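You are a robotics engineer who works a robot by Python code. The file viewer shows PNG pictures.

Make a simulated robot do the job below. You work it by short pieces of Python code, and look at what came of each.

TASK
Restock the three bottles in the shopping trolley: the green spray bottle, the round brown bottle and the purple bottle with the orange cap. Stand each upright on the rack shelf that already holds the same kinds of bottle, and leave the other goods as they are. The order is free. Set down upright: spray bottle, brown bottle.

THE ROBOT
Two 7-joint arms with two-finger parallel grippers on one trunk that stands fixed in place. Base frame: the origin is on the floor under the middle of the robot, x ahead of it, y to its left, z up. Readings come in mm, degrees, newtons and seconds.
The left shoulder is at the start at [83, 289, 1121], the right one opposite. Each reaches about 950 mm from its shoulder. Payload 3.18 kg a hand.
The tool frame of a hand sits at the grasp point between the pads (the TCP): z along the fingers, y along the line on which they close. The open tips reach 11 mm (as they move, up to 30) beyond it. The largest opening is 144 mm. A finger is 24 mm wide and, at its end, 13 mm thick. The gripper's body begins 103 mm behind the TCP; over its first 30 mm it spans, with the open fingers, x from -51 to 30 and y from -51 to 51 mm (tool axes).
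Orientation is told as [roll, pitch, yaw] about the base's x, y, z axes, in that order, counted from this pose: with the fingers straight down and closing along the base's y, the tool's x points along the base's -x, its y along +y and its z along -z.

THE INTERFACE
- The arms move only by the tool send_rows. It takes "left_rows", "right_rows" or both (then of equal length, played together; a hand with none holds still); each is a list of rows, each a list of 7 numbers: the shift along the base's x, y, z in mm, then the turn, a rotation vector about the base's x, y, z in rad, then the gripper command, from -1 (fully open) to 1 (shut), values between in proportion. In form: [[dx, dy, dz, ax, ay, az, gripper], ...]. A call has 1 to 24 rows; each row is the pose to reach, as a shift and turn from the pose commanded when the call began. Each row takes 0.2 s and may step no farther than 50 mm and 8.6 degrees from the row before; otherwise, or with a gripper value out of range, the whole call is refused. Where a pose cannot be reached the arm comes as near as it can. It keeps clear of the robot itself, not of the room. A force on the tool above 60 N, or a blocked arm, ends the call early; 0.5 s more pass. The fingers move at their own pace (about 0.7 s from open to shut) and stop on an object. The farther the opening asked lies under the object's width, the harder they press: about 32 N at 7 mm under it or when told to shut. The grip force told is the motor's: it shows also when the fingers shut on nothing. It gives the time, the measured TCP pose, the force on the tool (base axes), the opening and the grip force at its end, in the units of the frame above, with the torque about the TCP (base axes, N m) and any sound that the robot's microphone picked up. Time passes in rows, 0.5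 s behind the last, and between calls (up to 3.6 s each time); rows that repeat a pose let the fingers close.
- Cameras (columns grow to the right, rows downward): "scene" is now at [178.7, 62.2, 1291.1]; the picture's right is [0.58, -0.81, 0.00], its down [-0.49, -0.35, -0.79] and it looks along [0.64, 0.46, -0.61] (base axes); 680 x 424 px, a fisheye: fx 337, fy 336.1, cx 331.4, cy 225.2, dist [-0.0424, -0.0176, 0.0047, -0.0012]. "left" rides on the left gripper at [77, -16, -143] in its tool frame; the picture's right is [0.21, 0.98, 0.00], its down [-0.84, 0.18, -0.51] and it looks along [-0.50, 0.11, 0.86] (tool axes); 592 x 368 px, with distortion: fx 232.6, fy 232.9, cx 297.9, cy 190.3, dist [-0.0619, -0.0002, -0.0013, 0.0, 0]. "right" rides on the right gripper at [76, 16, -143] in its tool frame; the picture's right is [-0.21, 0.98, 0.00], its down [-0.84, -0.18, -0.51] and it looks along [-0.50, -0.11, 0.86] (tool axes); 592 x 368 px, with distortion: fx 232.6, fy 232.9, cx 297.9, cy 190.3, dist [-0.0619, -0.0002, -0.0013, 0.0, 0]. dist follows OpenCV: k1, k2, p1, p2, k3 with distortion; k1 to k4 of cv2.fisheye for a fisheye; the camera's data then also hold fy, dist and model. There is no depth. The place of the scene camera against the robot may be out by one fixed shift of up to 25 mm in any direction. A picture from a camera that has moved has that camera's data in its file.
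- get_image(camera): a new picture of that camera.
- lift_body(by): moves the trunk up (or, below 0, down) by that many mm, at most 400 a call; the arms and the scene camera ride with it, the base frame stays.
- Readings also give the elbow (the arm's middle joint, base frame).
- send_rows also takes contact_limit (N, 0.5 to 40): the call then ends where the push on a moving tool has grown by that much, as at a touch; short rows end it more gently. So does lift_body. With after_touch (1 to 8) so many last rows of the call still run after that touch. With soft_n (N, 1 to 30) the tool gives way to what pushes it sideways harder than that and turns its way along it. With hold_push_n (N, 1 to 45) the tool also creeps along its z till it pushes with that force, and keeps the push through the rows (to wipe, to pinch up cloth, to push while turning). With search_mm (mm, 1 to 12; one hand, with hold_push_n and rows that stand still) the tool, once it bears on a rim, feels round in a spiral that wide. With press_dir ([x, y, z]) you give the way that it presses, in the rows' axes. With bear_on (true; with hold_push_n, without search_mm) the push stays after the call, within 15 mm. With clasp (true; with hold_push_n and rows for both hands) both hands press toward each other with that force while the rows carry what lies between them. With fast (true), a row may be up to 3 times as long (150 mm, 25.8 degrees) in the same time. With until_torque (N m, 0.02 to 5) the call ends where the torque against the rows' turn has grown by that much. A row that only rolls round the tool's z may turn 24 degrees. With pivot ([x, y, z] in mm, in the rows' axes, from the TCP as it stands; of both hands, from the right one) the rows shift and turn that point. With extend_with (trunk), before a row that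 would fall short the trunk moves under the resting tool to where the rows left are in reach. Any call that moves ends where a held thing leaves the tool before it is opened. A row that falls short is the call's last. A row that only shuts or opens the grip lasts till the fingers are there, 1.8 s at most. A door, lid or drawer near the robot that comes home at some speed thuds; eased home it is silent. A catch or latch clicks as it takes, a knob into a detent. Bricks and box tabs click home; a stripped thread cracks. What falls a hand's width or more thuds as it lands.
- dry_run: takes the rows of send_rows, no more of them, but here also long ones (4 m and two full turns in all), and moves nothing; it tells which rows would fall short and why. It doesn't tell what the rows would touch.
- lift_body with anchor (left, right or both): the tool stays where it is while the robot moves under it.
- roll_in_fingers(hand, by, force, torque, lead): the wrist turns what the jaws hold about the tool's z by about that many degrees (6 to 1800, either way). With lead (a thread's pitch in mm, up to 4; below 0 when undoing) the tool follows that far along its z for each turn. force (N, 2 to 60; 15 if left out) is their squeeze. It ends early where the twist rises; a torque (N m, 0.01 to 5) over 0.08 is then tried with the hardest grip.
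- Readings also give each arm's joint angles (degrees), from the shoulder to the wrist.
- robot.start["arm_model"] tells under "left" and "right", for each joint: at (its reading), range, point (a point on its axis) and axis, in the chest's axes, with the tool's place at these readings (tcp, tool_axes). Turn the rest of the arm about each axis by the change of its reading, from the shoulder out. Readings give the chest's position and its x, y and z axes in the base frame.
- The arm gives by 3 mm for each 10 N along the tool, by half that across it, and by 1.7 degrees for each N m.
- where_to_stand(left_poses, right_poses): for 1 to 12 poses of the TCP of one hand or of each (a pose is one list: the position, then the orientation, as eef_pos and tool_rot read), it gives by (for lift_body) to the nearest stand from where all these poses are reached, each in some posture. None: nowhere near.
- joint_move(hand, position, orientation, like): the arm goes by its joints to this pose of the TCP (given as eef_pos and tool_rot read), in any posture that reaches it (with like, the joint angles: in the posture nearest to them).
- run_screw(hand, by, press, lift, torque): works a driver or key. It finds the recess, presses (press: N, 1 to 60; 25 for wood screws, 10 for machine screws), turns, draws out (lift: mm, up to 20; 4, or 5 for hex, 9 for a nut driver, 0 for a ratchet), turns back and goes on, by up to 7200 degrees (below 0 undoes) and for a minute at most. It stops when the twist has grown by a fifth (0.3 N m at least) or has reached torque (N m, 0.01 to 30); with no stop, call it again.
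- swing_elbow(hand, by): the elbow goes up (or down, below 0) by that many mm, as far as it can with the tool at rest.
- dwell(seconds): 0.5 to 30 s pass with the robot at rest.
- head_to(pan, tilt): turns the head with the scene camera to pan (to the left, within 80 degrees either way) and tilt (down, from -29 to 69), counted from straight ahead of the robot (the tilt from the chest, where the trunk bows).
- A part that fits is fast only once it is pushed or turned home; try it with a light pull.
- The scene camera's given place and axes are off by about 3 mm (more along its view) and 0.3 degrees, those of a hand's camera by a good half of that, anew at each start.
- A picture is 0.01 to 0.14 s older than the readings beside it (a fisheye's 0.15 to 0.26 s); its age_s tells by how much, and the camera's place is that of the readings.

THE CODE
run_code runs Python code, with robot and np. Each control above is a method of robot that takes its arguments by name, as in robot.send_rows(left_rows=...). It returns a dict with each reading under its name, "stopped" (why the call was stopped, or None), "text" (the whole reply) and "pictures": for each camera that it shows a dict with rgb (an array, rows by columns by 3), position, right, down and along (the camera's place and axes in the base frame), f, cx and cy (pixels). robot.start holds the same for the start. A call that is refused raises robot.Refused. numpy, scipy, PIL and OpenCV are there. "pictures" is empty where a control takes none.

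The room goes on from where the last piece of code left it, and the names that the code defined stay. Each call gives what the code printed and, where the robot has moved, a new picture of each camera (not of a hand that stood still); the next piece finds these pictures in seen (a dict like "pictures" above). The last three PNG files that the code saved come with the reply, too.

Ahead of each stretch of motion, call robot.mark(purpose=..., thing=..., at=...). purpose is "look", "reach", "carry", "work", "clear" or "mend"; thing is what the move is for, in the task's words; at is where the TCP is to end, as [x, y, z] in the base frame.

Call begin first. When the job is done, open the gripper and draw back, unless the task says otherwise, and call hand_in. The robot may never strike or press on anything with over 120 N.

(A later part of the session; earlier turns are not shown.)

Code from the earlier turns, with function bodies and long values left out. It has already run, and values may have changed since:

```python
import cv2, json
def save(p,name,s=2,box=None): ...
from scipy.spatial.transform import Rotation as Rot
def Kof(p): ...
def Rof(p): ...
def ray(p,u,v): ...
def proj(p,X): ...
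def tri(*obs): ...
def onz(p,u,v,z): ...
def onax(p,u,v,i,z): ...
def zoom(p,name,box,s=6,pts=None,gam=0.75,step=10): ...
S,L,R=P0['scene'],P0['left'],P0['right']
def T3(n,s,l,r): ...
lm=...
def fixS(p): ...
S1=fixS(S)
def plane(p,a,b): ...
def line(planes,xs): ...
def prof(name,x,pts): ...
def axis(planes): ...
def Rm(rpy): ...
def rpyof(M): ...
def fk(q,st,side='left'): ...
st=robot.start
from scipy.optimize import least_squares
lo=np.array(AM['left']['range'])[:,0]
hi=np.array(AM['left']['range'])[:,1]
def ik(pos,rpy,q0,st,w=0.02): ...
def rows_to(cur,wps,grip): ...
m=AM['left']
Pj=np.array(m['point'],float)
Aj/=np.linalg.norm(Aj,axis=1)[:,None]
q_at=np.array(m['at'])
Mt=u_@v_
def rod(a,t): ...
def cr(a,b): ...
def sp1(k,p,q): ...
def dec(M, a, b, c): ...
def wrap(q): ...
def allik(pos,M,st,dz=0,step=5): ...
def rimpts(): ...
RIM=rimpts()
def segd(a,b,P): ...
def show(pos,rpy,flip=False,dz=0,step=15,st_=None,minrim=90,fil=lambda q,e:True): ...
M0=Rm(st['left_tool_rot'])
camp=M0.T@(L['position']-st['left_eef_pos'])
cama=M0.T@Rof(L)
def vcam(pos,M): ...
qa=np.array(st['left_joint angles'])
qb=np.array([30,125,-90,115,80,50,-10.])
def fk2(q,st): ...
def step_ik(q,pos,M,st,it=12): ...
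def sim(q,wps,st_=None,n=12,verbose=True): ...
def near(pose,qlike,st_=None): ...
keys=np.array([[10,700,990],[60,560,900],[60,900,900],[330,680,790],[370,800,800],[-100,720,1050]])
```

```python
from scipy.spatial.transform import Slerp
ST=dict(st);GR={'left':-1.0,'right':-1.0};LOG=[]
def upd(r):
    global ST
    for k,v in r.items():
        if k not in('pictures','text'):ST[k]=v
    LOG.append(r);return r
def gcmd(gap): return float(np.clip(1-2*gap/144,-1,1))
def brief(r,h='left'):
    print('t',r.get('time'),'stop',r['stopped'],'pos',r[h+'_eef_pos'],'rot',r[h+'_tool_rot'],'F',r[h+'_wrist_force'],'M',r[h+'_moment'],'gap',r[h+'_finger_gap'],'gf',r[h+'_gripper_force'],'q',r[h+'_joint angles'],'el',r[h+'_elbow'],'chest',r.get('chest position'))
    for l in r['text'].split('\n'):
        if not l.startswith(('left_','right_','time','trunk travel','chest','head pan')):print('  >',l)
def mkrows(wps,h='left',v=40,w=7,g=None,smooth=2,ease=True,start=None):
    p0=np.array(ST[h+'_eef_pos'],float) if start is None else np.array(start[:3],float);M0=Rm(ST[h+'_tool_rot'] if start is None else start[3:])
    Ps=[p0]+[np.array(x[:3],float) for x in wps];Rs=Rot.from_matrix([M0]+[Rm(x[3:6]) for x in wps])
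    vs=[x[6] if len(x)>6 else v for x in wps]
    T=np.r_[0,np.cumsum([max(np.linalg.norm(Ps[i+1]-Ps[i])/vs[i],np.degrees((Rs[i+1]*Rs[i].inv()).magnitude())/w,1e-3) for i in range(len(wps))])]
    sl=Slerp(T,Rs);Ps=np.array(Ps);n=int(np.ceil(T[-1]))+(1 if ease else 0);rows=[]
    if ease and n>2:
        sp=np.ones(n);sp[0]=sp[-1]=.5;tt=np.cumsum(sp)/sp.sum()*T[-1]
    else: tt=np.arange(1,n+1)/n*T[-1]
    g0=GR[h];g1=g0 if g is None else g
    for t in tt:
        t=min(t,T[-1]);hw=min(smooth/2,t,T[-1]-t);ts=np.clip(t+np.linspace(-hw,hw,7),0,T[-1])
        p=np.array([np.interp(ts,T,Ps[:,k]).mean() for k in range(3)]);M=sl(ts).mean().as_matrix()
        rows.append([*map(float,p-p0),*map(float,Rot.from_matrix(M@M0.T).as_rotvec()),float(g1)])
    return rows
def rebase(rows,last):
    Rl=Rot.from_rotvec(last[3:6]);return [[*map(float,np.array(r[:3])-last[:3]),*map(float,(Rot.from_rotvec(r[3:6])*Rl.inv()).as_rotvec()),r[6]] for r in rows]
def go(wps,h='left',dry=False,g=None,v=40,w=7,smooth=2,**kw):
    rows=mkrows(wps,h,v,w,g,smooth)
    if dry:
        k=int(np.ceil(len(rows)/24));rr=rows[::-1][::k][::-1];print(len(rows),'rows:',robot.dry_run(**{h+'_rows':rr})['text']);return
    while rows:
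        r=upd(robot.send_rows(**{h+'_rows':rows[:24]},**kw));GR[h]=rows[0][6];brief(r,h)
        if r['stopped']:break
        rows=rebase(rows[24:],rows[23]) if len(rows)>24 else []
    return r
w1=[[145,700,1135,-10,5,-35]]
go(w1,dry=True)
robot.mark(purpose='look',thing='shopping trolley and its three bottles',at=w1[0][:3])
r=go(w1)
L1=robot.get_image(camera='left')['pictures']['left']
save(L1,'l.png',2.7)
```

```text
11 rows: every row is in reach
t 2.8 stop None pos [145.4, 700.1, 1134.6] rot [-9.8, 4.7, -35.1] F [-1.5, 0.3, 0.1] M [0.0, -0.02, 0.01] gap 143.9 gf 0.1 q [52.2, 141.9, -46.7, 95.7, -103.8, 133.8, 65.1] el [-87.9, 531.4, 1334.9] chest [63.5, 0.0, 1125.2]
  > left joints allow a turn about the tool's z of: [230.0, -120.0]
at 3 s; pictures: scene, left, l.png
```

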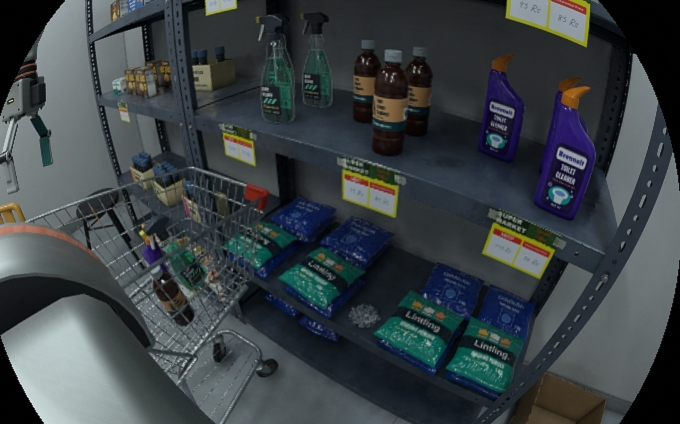

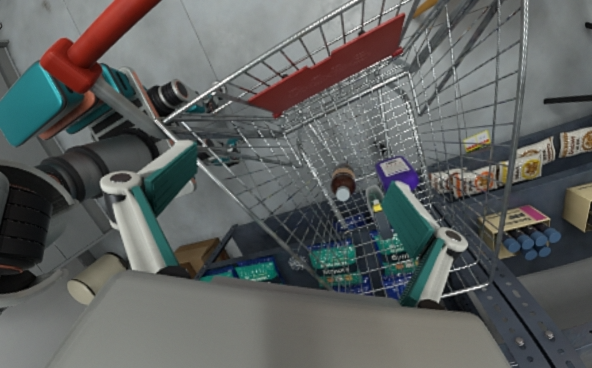

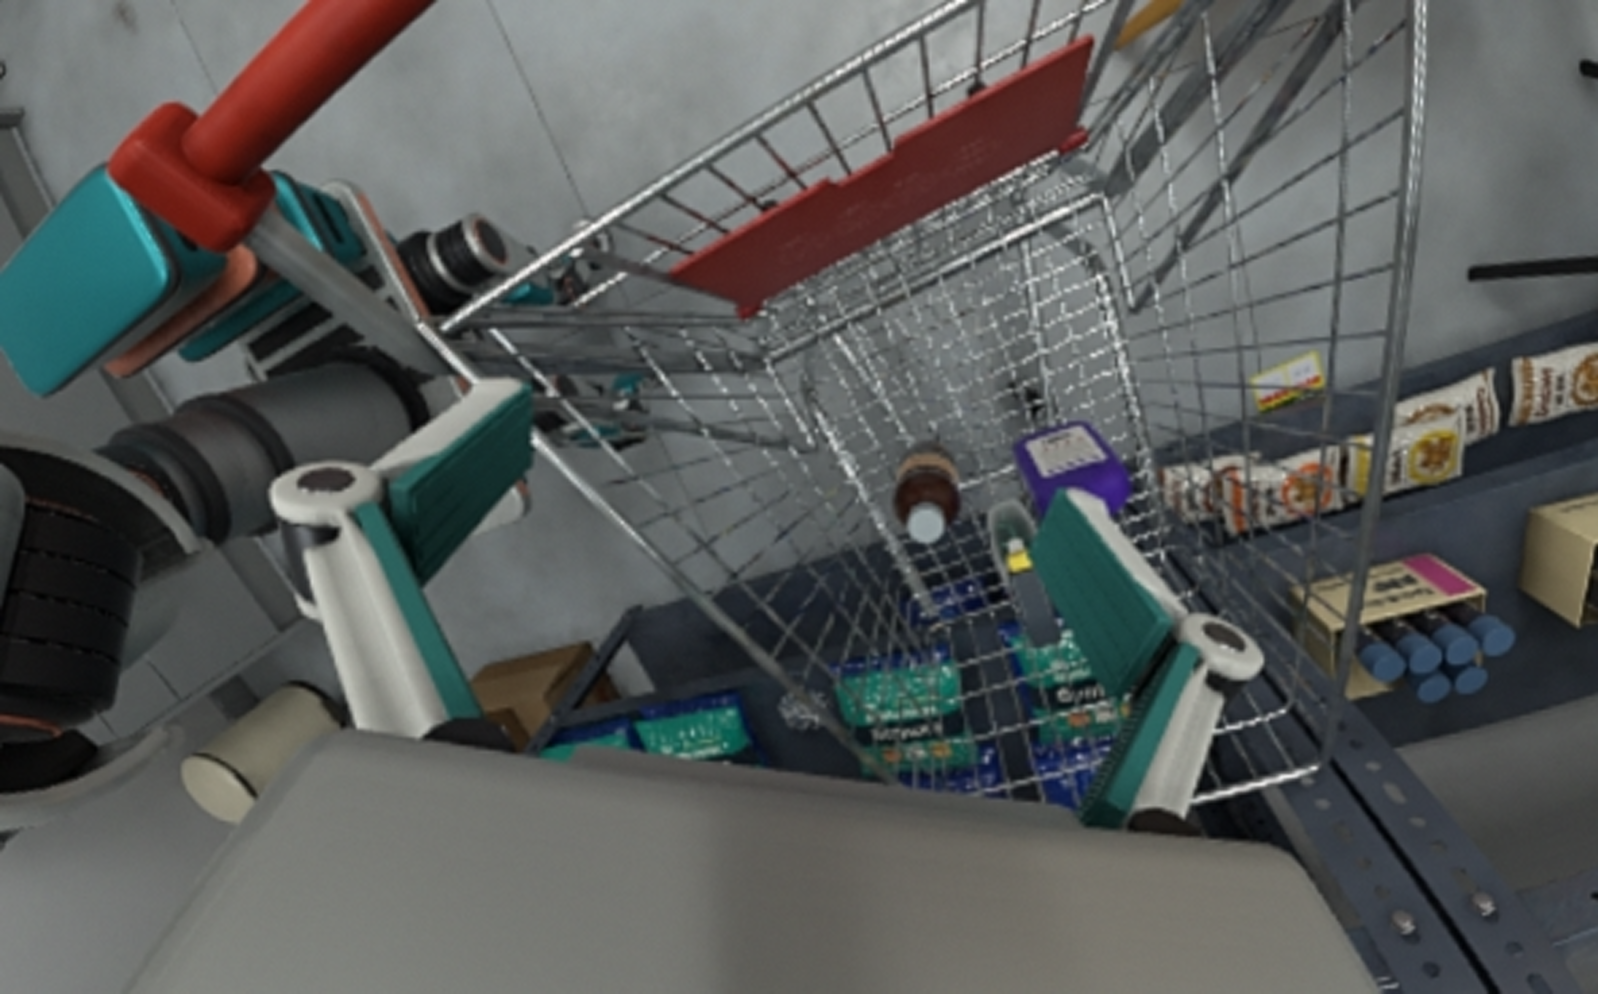

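```python
print(L1['position'])
print('flap hinge',tri((L1,401,52),(L,484,0)))
print('floor rear far',tri((L1,408,73),(L,460,28)))
print('strut foot',tri((L1,421,114),(L,447,66)))
print('cap',tri((L1,342.5,193.5),(L,391,76),(R,521,37.5),(S1,155,270.5)))
print('noz',tri((L1,377,207.5),(L,421.5,94.5),(R,558.5,43.5),(S1,141.5,232.5)))
print('near rim');line([plane(S1,(240,210),(140,274)),plane(L,(335.5,160),(345,50)),plane(R,(499.5,105),(507.5,15)),plane(L1,(198,160),(300,265))],[0,100,200,300,400,600])
print('far rim');line([plane(S1,(180,170),(115,188)),plane(L,(460,176),(570,48)),plane(L1,(526,10),(495,270))],[0,100,200,300,400,600])
for n,uv,zz in [('gate top near',(165,122),[960,990]),('gate top mid',(300,33),[960,990]),('flap top',(330,58),[830,860,890]),('flap bot',(340,84),[700,730,760]),('handle',(85,55),[1030,1060]),('handle2',(140,5),[1030,1060]),('floor rear near',(285,133),[570,590])]:
    print(n,[onz(L1,*uv,z) for z in zz])
zoom(L1,'l.png',(320,145,430,245),11,gam=.8)
zoom(seen['scene'],'s.png',(0,0,120,220),5)
```

```text
[  97.2  744.1 1283.5]
flap hinge (array([ 75.2, 904.2, 670.2]), array([0.8, 0.8]))
floor rear far (array([128. , 941.2, 543.4]), array([2., 2.]))
strut foot (array([245.8, 946.8, 554.1]), array([3.2, 3.2]))
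cap (array([321.9, 686. , 778.9]), array([3.9, 3.3, 5.3, 1.4]))
noz (array([343.9, 749.4, 846. ]), array([3.6, 4. , 2.6, 2.6]))
near rim
   0 [469.8 968.8]
   100 [491.7 949.5]
   200 [513.5 930.3]
   300 [535.4 911.1]
   400 [557.3 891.8]
   600 [601.  853.4]
far rim
   0 [978.  974.7]
   100 [973.9 952. ]
   200 [969.7 929.4]
   300 [965.5 906.7]
   400 [961.4 884. ]
   600 [953.1 838.7]
gate top near [array([ 42.8, 492.1, 960. ]), array([ 47.8, 515.5, 990. ])]
gate top mid [array([ 20.9, 724.9, 960. ]), array([ 28. , 726.7, 990. ])]
flap top [array([ 46.1, 750.9, 830. ]), array([ 49.5, 750.4, 860. ]), array([ 52.9, 750. , 890. ])]
flap bot [array([ 90.6, 756. , 700. ]), array([ 90.9, 755.4, 730. ]), array([ 91.3, 754.8, 760. ])]
handle [array([ -54.1,  489. , 1030. ]), array([ -36.2,  519.2, 1060. ])]
handle2 [array([ -58.9,  586.9, 1030. ]), array([ -40.5,  605.5, 1060. ])]
floor rear near [array([159.3, 558.7, 570. ]), array([157.5, 563.9, 590. ])]
at 3 s; pictures: l.png, s.png
```

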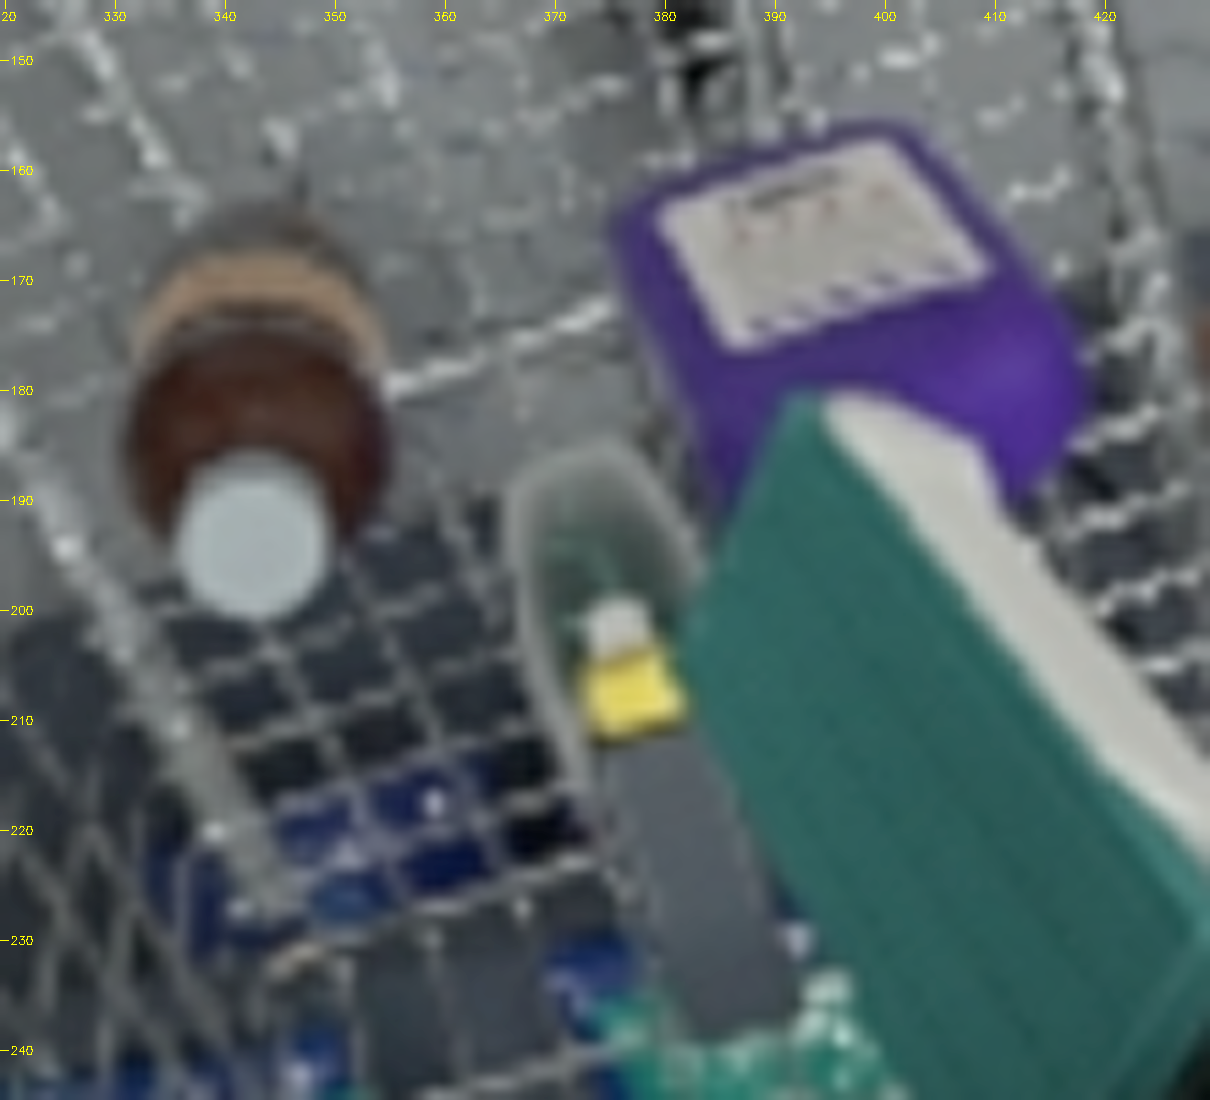

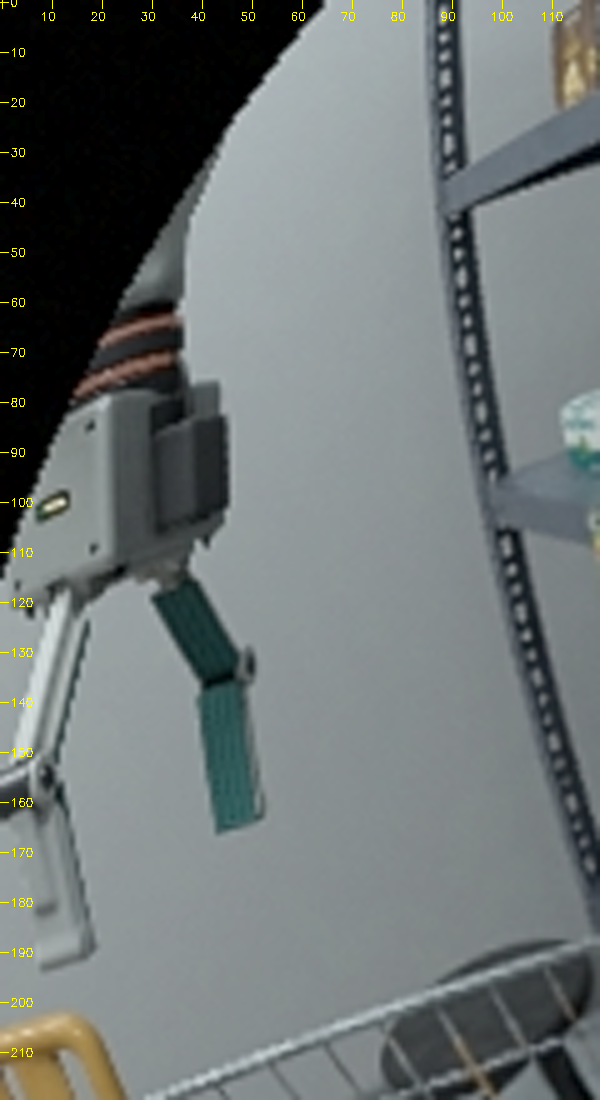

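```python
r=robot.get_image(camera='left');L1b=r['pictures']['left'];print(r['text'][:600])
print(L1['position'],L1b['position'],L1['along']*1000,L1b['along']*1000,L1['age_s'],L1b['age_s'])
def cent(p,box,f):
    im=p['rgb'][box[1]:box[3],box[0]:box[2]].astype(float);mk=f(im);n,lab,stt,c=cv2.connectedComponentsWithStats(mk.astype(np.uint8));i=1+np.argmax(stt[1:,4]);return c[i]+box[:2],stt[i,4]
yel=lambda im:(im[...,0]-im[...,2]>45)&(im[...,1]>.85*im[...,0])&(im[...,0]>150)
for p in (L1,L1b):print(cent(p,(365,195,390,220),yel))
print(cent(L,(410,85,430,102),yel),cent(R,(548,36,568,52),yel))
obs={'cap':dict(L1=(L1b,342.3,194.3),L=(L,391.2,76),R=(R,521.2,37.5),S=(S1,155,269.5)),'noz':dict(L1=(L1b,376.8,207.7),L=(L,421.5,95),R=(R,558.8,44),S=(S1,141.5,233))}
import itertools
for n,o in obs.items():
    for a,b in itertools.combinations(o,2):print(n,a,b,*tri(o[a],o[b]))
```

```text
taken
[  97.2  744.1 1283.5] [  97.2  744.1 1283.5] [ 322.1 -278.5 -904.8] [ 322.1 -278.5 -904.8] 0.025 0.025
(array([377. , 207.6]), np.int32(34))
(array([377. , 207.6]), np.int32(34))
(array([421.9,  94.9]), np.int32(32)) (array([558.9,  43.8]), np.int32(19))
cap L1 L [322.3 684.8 773.4] [0.4 0.4]
cap L1 R [320.7 686.7 784. ] [3.3 3.3]
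cap L1 S [321.8 685.4 779.6] [2.4 2.4]
cap L R [322.7 675.6 799.1] [0.2 0.2]
cap L S [322.8 681.1 784.2] [0.1 0.1]
cap R S [326.  699.1 770.7] [1.6 1.6]
noz L1 L [345.4 750.3 836.7] [0.2 0.2]
noz L1 R [343.4 751.3 846.4] [3. 3.]
noz L1 S [343.7 750.5 844.7] [2.2 2.2]
noz L R [344.3 736.7 862.5] [0.3 0.3]
noz L S [344.4 743.3 850.3] [0.6 0.6]
noz R S [347.2 759.  840.9] [0.6 0.6]
at 3 s; pictures: none, as the robot has not moved
```

```python
S2=fixS(seen['scene'])
zoom(L1,'l1.png',(430,100,592,368),4.5,gam=.8)
zoom(L,'l.png',(380,120,592,300),6,gam=.8)
zoom(S2,'s.png',(110,90,270,250),7,gam=.7)
```

```text
at 3 s; pictures: l1.png, l.png, s.png
```

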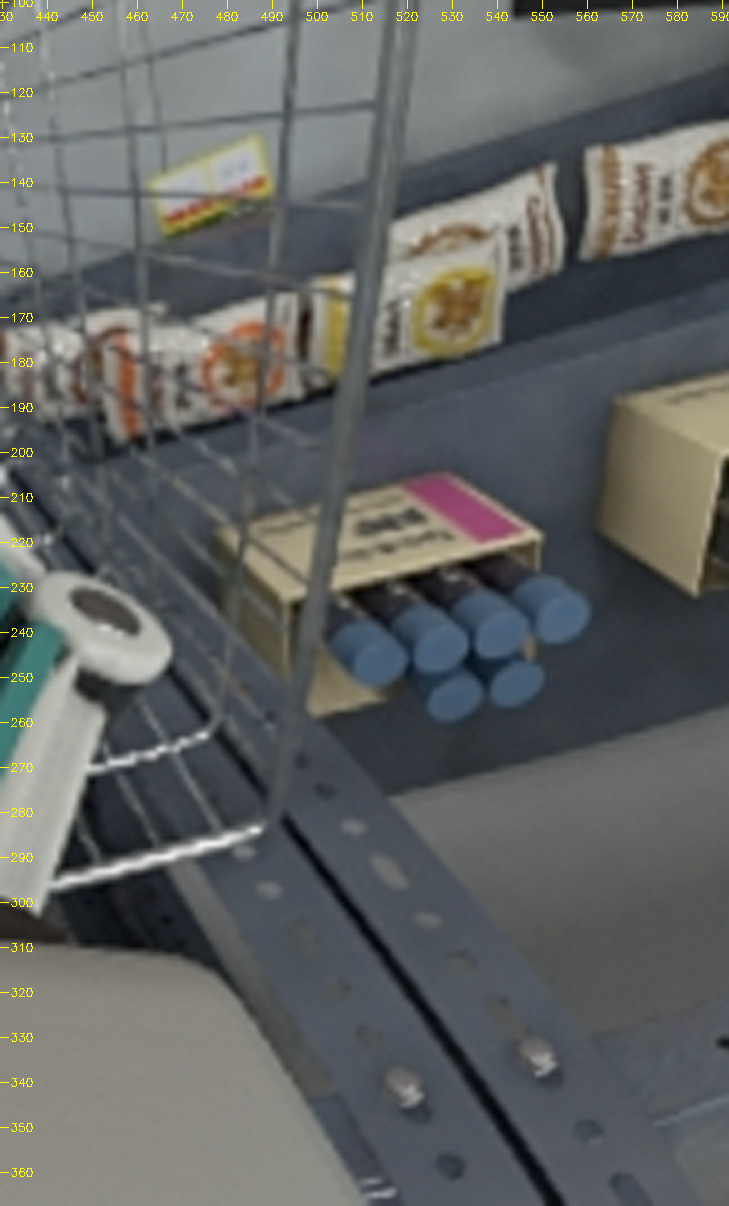

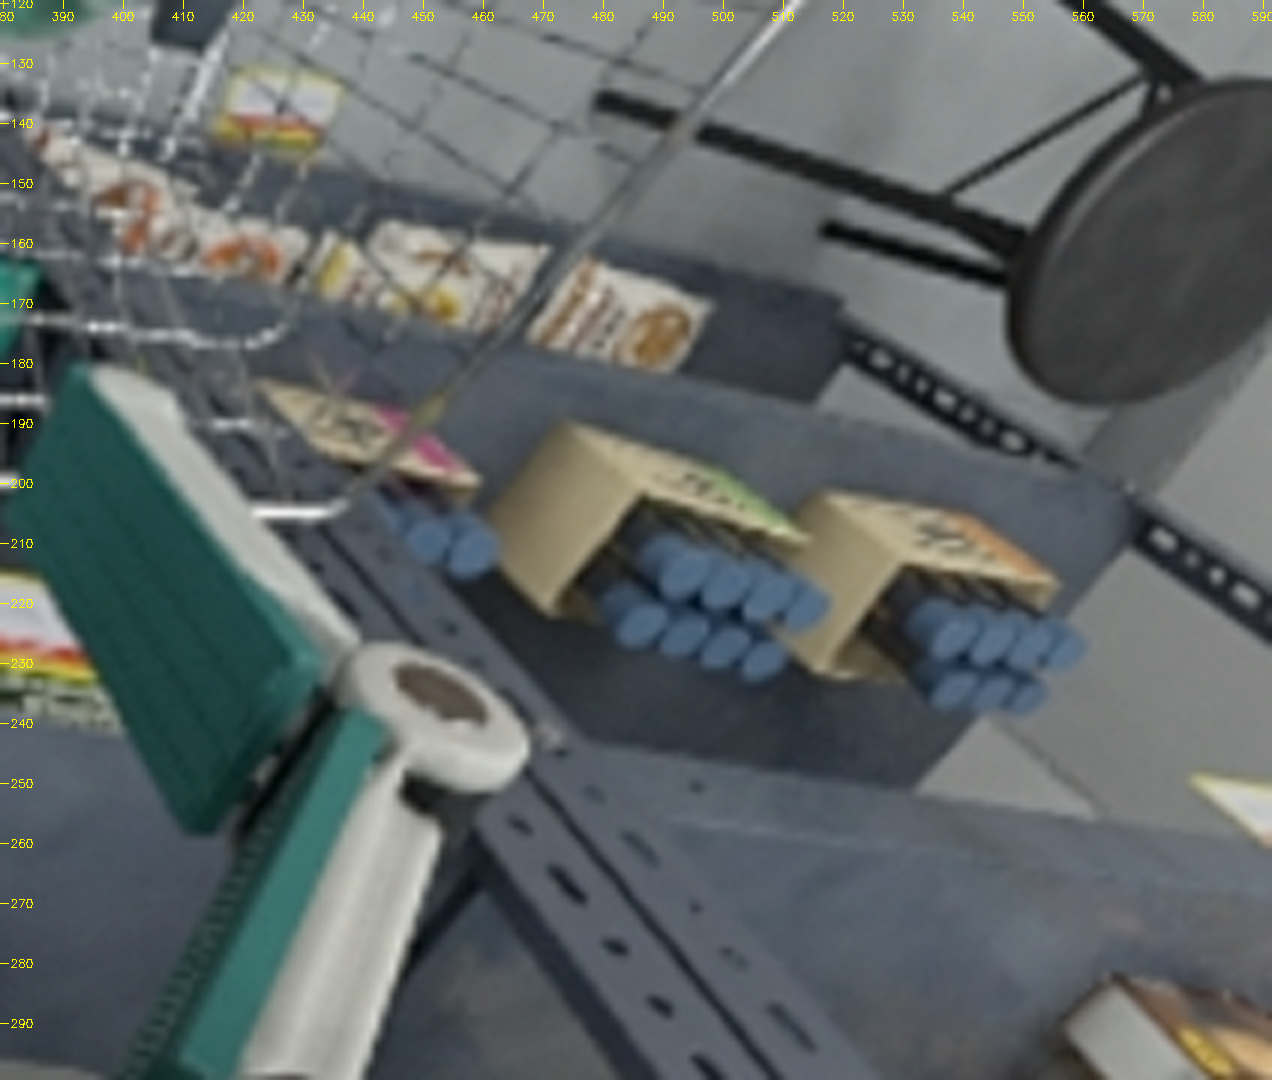

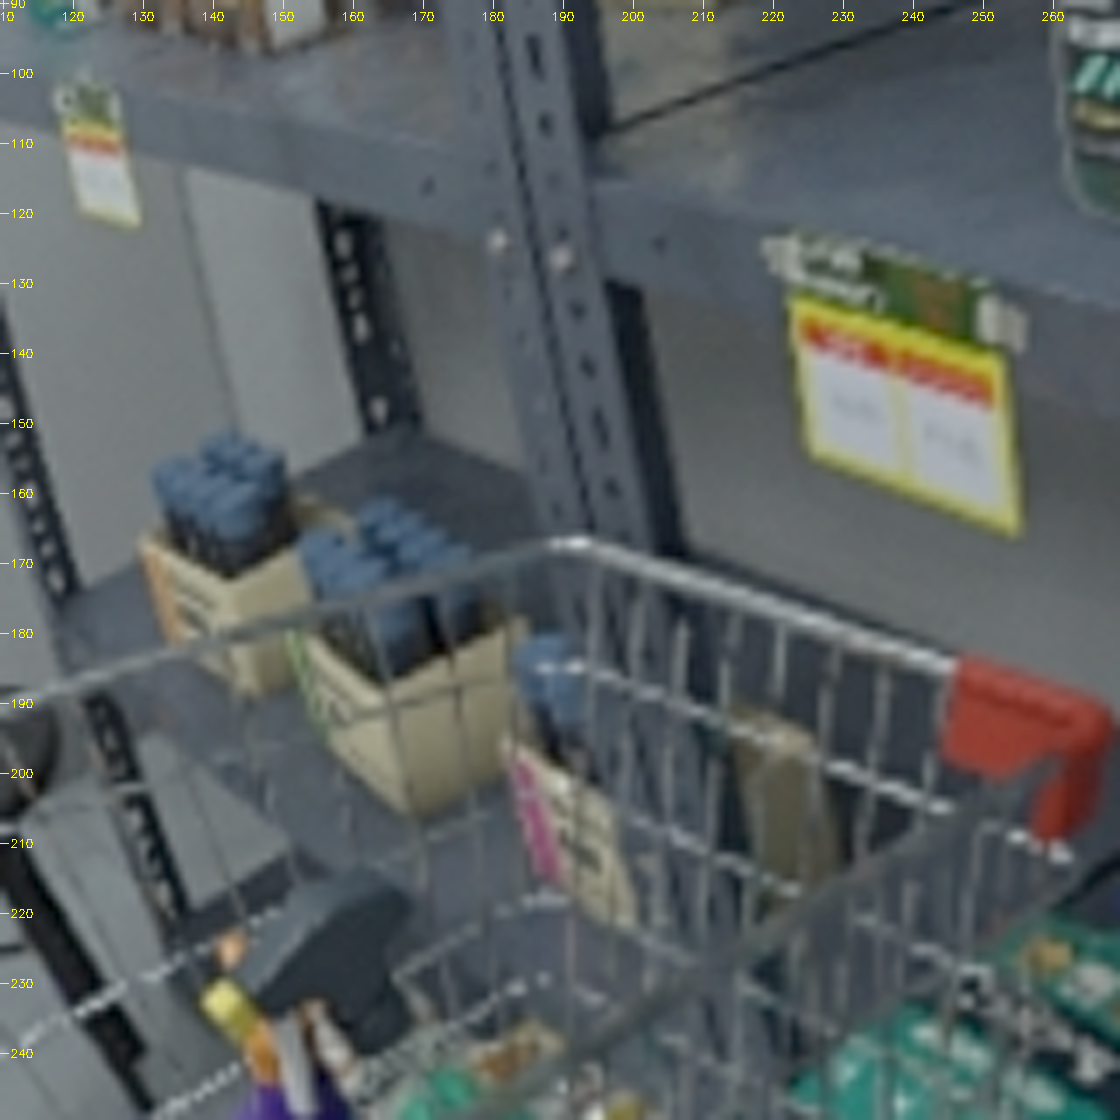

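```python
CAM={'S':(S,'S'),'L':(L,'L'),'R':(R,'R'),'L1':(L1,'L')}
TP={n:{'S':s,'L':l,'R':r} for n,(s,l,r) in lm.items() if n not in('red top','red end','tagL tr')}
TP['cap'].update(L1=(342.3,194.3),S=(155,269.5));TP['noz'].update(L1=(377,207.6),L=(421.9,94.9),R=(558.9,43.8),S=(141.5,233))
TP['bolt2']={'L1':(548.5,334.5),'L':(470.5,242),'S':(180.7,123.7)}
TP['bolt3']={'L1':(519,341),'S':(189.7,126.2)}
TP['hole']={'L1':(590.5,331.5),'L':(495.5,250.5),'S':(170.5,116)}
TP['box1']={'L1':(550,219),'L':(459.5,199.5),'S':(182,195)}
TP['box2']={'L1':(584.5,232),'L':(471.5,222),'S':(182,179)}
TP['box3']={'L1':(566.5,188),'L':(474,190),'S':(169,206.5)}
TP['tagF1']={'L1':(487,129.5),'L':(436,133)}
TP['tagF2']={'L1':(462.5,140),'L':(418.5,130.5)}
TP['rimc']={'L1':(489,283.5),'L':(436,205),'S':(190,167)}
def adj(p,x):
    q=dict(p);A=Rof(p);q['position']=np.array(p['position'])+A@x[:3];A=A@Rot.from_rotvec(np.radians(x[3:6])).as_matrix();q['right'],q['down'],q['along']=A.T;return q
def ba(CAM,TP,verbose=True):
    names=list(TP);X0=np.array([tri(*[(CAM[c][0],*uv) for c,uv in TP[n].items()])[0] for n in names]);ck=list(CAM);nc=18+6*len(ck)
    def cams(x):
        mm={'S':x[:6],'L':x[6:12],'R':x[12:18]};return {c:adj(p,mm[k]+x[18+6*i:24+6*i]) for i,(c,(p,k)) in enumerate(CAM.items())}
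    sig=np.r_[[14,14,14,.3,.3,.3],[2,2,3,.2,.2,.2]*2,[.4,.4,.4,.08,.08,.08]*len(ck)]
    def f(x,split=False):
        C=cams(x);X=x[nc:].reshape(-1,3);out=[]
        for c in ck:
            idx=[i for i,n in enumerate(names) if c in TP[n]]
            if idx:
                e=(proj(C[c],X[idx])-np.array([TP[names[i]][c] for i in idx]));out.append(e.ravel()/.6)
                if split:print(c,{names[i]:e[k].round(1).tolist() for k,i in enumerate(idx) if abs(e[k]).max()>1})
        return np.r_[np.concatenate(out),x[:nc]/sig]
    r=least_squares(f,np.r_[np.zeros(nc),X0.ravel()],loss='soft_l1',f_scale=2)
    if verbose:
        f(r.x,True);print(r.x[:18].reshape(3,6).round(2).tolist())
        for n,X in zip(names,r.x[nc:].reshape(-1,3)):print(n,X)
    return r.x[:18].reshape(3,6),cams(r.x)
MO,CC=ba(CAM,TP)
print(CC['S']['position']-S['position'])
```

```text
S {'box2': [1.0, -1.2]}
L {'box1': [-0.0, 1.0], 'box2': [0.0, -1.2]}
R {}
L1 {}
[[-7.48, 9.87, -8.62, -0.21, 0.05, 0.17], [1.34, 0.54, -1.09, -0.1, 0.06, 0.07], [-0.79, 0.11, 1.57, -0.09, -0.05, -0.17]]
tagR br [658.5 -43.  904.4]
tagR tr [663.3 -44.9 970.4]
tagM br [661.3 263.1 905.2]
tagL br [659.5 654.6 901.8]
icon [ 706.6  -19.5 1052.1]
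bolt [ 655.8 -161.8  966.7]
cap [323.  686.7 777.3]
noz [345.2 752.2 841.8]
tip [377.8 832.4 812.5]
bolt2 [ 658.  1004.2  964.7]
bolt3 [656.8 946.6 965. ]
hole [ 662.9 1081.3  980.8]
box1 [ 736.4 1302.2  544.2]
box2 [ 825.3 1421.6  555.6]
box3 [ 710.3 1440.5  441.4]
tagF1 [ 568.2 1426.2  -47.9]
tagF2 [ 575.8 1290.   -27.5]
rimc [634.5 955.6 830.1]
[-14.8  -1.4  -2.6]
at 3 s; pictures: none, as the robot has not moved
```

```python
def fix(p,k): return adj(p,MO['SLR'.index(k)])
qn=np.array(ST['left_joint angles'])
A=[305,685,935,0,-45,10]
show(A[:3],A[3:],step=6,fil=lambda q,e:q[4]>0 and q[1]>100)
qA=near(A,[20,142,-84,125,85,30,10]);print(qA)
for t in np.linspace(0,1,11)[1:]:
    P,M,_=fk2(qn+(qA-qn)*t,ST);print('   %.2f'%t,P[-1],rpyof(M),'el',P[3],'wr',P[5])
Q=sim(qA,[[302,676,790,0,-45,18],[329,684,705,0,-45,18],[305,672,780,0,-45,18],[305,672,890,0,-45,20],[400,680,1050,0,-43,22],[500,600,1150,0,-41,12],[590,480,1170,0,-41,0],[735,450,1140,0,-41,0]],ST)
```

```text
[305, 685, 935] [0, -45, 10]  0 89
  81 142 -89 127 113 -33 -3 | m5 e -171 536 1208 r219
  74 142 -88 127 117 -27 -9 | m5 e -160 535 1237 r227
  68 143 -87 127 124 -21 -17 | m4 e -146 534 1265 r227
  61 143 -86 127 136 -16 -30 | m4 e -129 533 1291 r227
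  55 143 -85 127 159 -12 -53 | m4 e -110 531 1316 r227
  48 144 -85 127 8 11 89 | m3 e -88 529 1338 r227
  42 144 -84 127 36 14 61 | m3 e -64 526 1357 r227
  35 145 -83 127 52 19 44 | m2 e -38 523 1374 r227
  132 144 -96 127 108 -86 17 | m3 e -146 527 967 r117
  126 144 -95 127 107 -79 15 | m3 e -160 529 995 r123
  120 143 -95 127 107 -72 13 | m4 e -171 531 1024 r133
  113 143 -94 127 107 -65 11 | m4 e -179 533 1054 r145
  107 143 -93 127 107 -59 9 | m4 e -184 535 1085 r159
  100 142 -92 127 108 -52 6 | m5 e -186 536 1116 r174
  94 142 -91 127 109 -46 4 | m5 e -184 536 1147 r190
  87 142 -90 127 110 -39 1 | m5 e -179 536 1178 r205
[ 16.9 146.9 -81.9 127.1  68.8  36.6  23.7]
   0.10 [ 174.4  660.9 1106.8] [-14.4  -5.7 -45. ] el [ -75.7  529.6 1345.8] wr [ 201.5  722.1 1348.7]
   0.20 [ 204.7  619.9 1085. ] [-15.8 -17.8 -50.9] el [ -63.7  528.1 1355.4] wr [ 210.9  720.1 1315. ]
   0.30 [ 237.2  582.2 1071. ] [-14.5 -30.  -53.3] el [ -51.1  526.6 1364.4] wr [ 214.9  717.  1281.6]
   0.40 [ 272.2  554.2 1063.3] [-11.4 -40.9 -52.6] el [ -38.1  524.9 1372.8] wr [ 213.8  712.4 1249.2]
   0.50 [ 308.   541.5 1058.1] [ -7.7 -49.8 -48.8] el [ -24.6  523.2 1380.4] wr [ 208.1  706.5 1218.7]
   0.60 [ 340.2  547.2 1050.1] [ -4.6 -55.8 -41.3] el [ -10.7  521.3 1387.4] wr [ 198.1  699.  1190.7]
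   0.70 [ 362.3  570.8 1034.6] [ -3.1 -58.5 -30.2] el [   3.6  519.4 1393.7] wr [ 184.6  690.1 1165.7]
   0.80 [ 367.1  607.5 1009.1] [ -2.8 -57.4 -16.6] el [  18.3  517.4 1399.3] wr [ 168.2  679.6 1144.2]
   0.90 [348.7 649.  974.5] [ -2.  -52.8  -2.8] el [  33.3  515.2 1404.1] wr [ 149.7  667.6 1126.4]
   1.00 [304.7 684.9 935.1] [ -0. -45.  10.] el [  48.7  513.  1408.2] wr [ 129.9  654.1 1112.6]
302 676 790 0 -45 18 | q 18 124 -85 127 110 40 -22 | err 0 mg 2 rim 131 dq 47 el 60 609 1297 wr 133 621 968
329 684 705 0 -45 18 | q 15 109 -81 116 116 42 -31 | err 0 mg 18 rim 131 dq 15 el 79 643 1210 wr 160 629 883
305 672 780 0 -45 18 | q 17 122 -85 127 112 42 -25 | err 0 mg 17 rim 126 dq 13 el 64 614 1287 wr 136 617 958
305 672 890 0 -45 20 | q 21 141 -82 134 108 30 -7 | err 0 mg 6 rim 126 dq 20 el 31 542 1380 wr 138 611 1068
400 680 1050 0 -43 22 | q 42 144 -53 125 115 -25 28 | err 10 mg 1 rim 174 dq 152 el -53 521 1369 wr 241 616 1234
500 600 1150 0 -41 12 | q 31 140 -25 114 136 -45 27 | err 0 mg 3 rim 321 dq 29 el 6 532 1384 wr 339 566 1339
590 480 1170 0 -41 0 | q 13 141 -2 109 141 -44 28 | err 0 mg 6 rim 399 dq 22 el 93 519 1405 wr 425 480 1359
735 450 1140 0 -41 0 | q -16 146 14 86 142 -42 27 | err 0 mg 1 rim 433 dq 29 el 240 488 1385 wr 570 450 1329
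at 3 s; pictures: none, as the robot has not moved
```

```python
A=[300,685,905,0,-45,12]
qA=near(A,[18,142,-84,127,85,36,5]);print(qA)
robot.mark(purpose='reach',thing='round brown bottle',at=[329,684,705])
r=upd(robot.joint_move(hand='left',position=A[:3],orientation=A[3:],like=qA.tolist()));brief(r)
L2=robot.get_image(camera='left')['pictures']['left']
save(L2,'l.png',2.7)
```

```text
[ 17.  142.7 -83.2 128.   78.5  35.9  13.5]
t 7.8 stop None pos [299.0, 684.8, 904.3] rot [-0.2, -45.2, 12.3] F [1.1, 1.2, -0.8] M [0.01, 0.0, 0.01] gap 143.9 gf 0.1 q [17.7, 142.6, -83.5, 127.9, 78.3, 35.5, 13.8] el [45.7, 535.0, 1389.0] chest [63.5, 0.1, 1125.3]
at 8 s; pictures: scene, left, l.png
```

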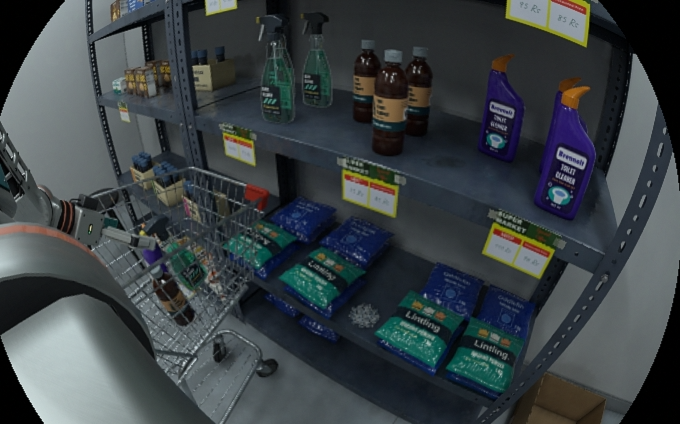

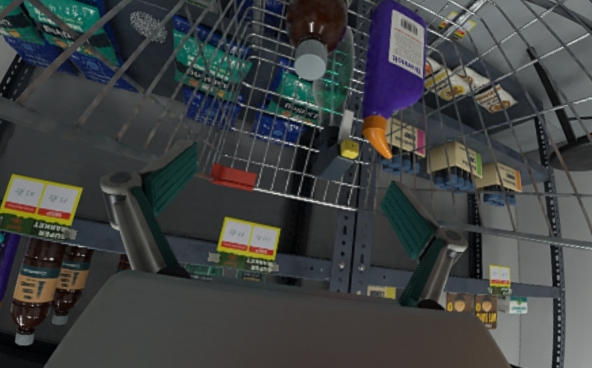

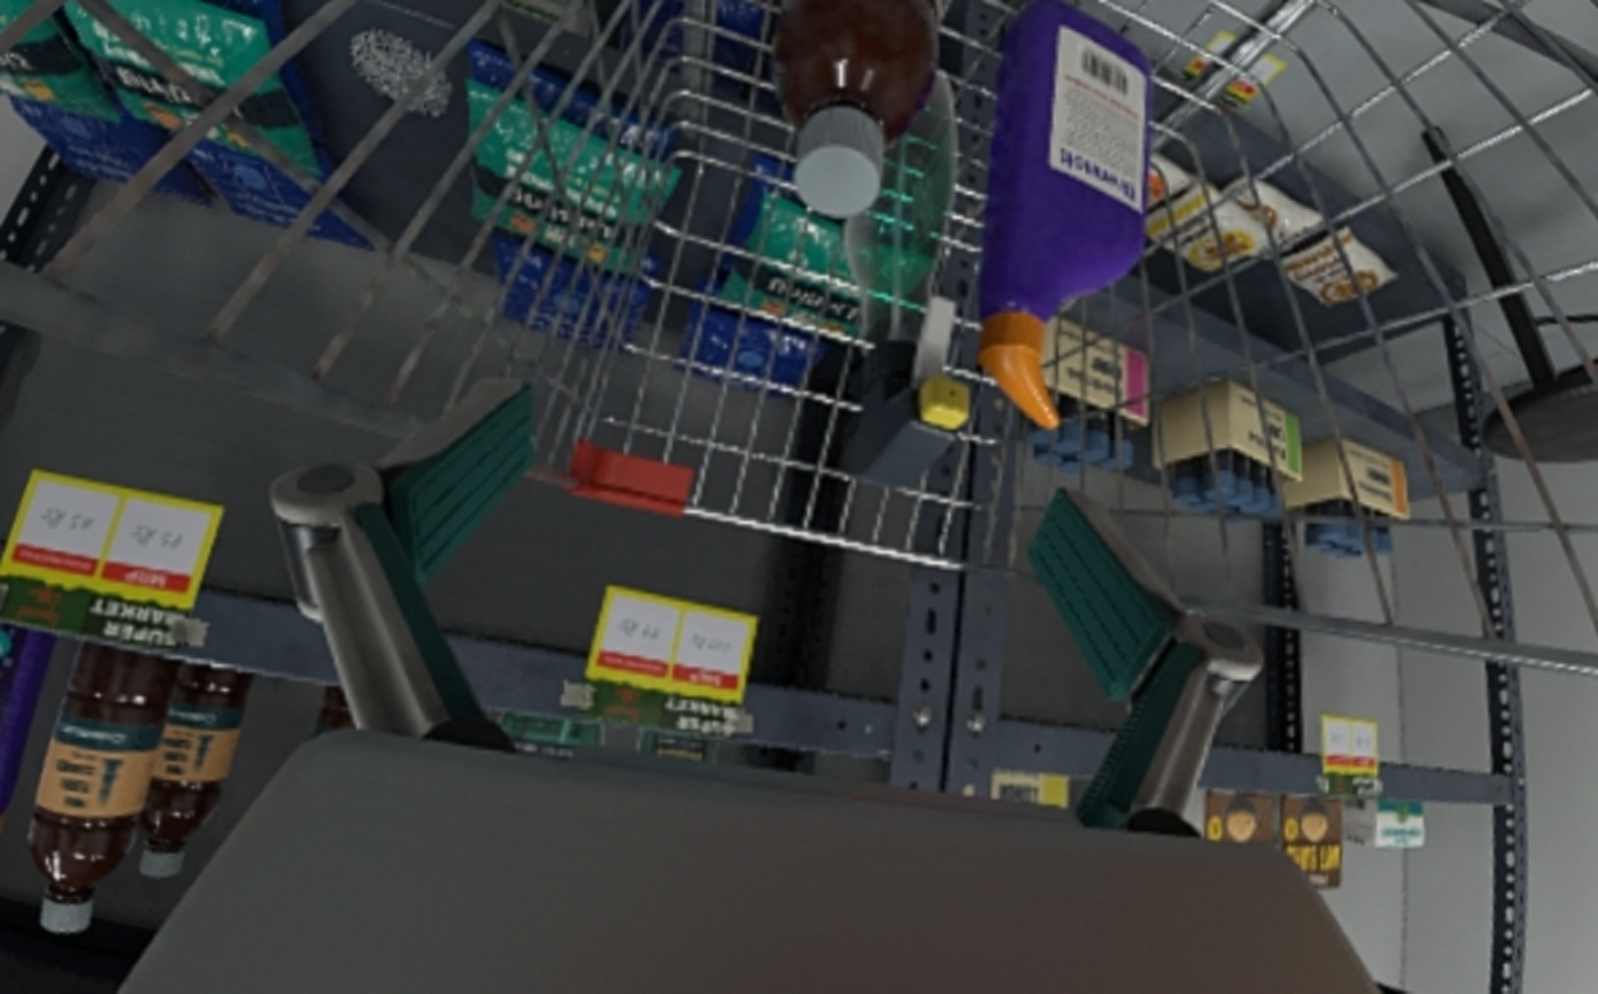

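```python
zoom(L2,'l.png',(275,0,435,190),6,gam=.65)
zoom(L2,'l2.png',(0,165,400,355),4,gam=.7)
zoom(seen['scene'],'s.png',(0,130,220,340),5,gam=.7)
```

```text
at 8 s; pictures: l.png, l2.png, s.png
```

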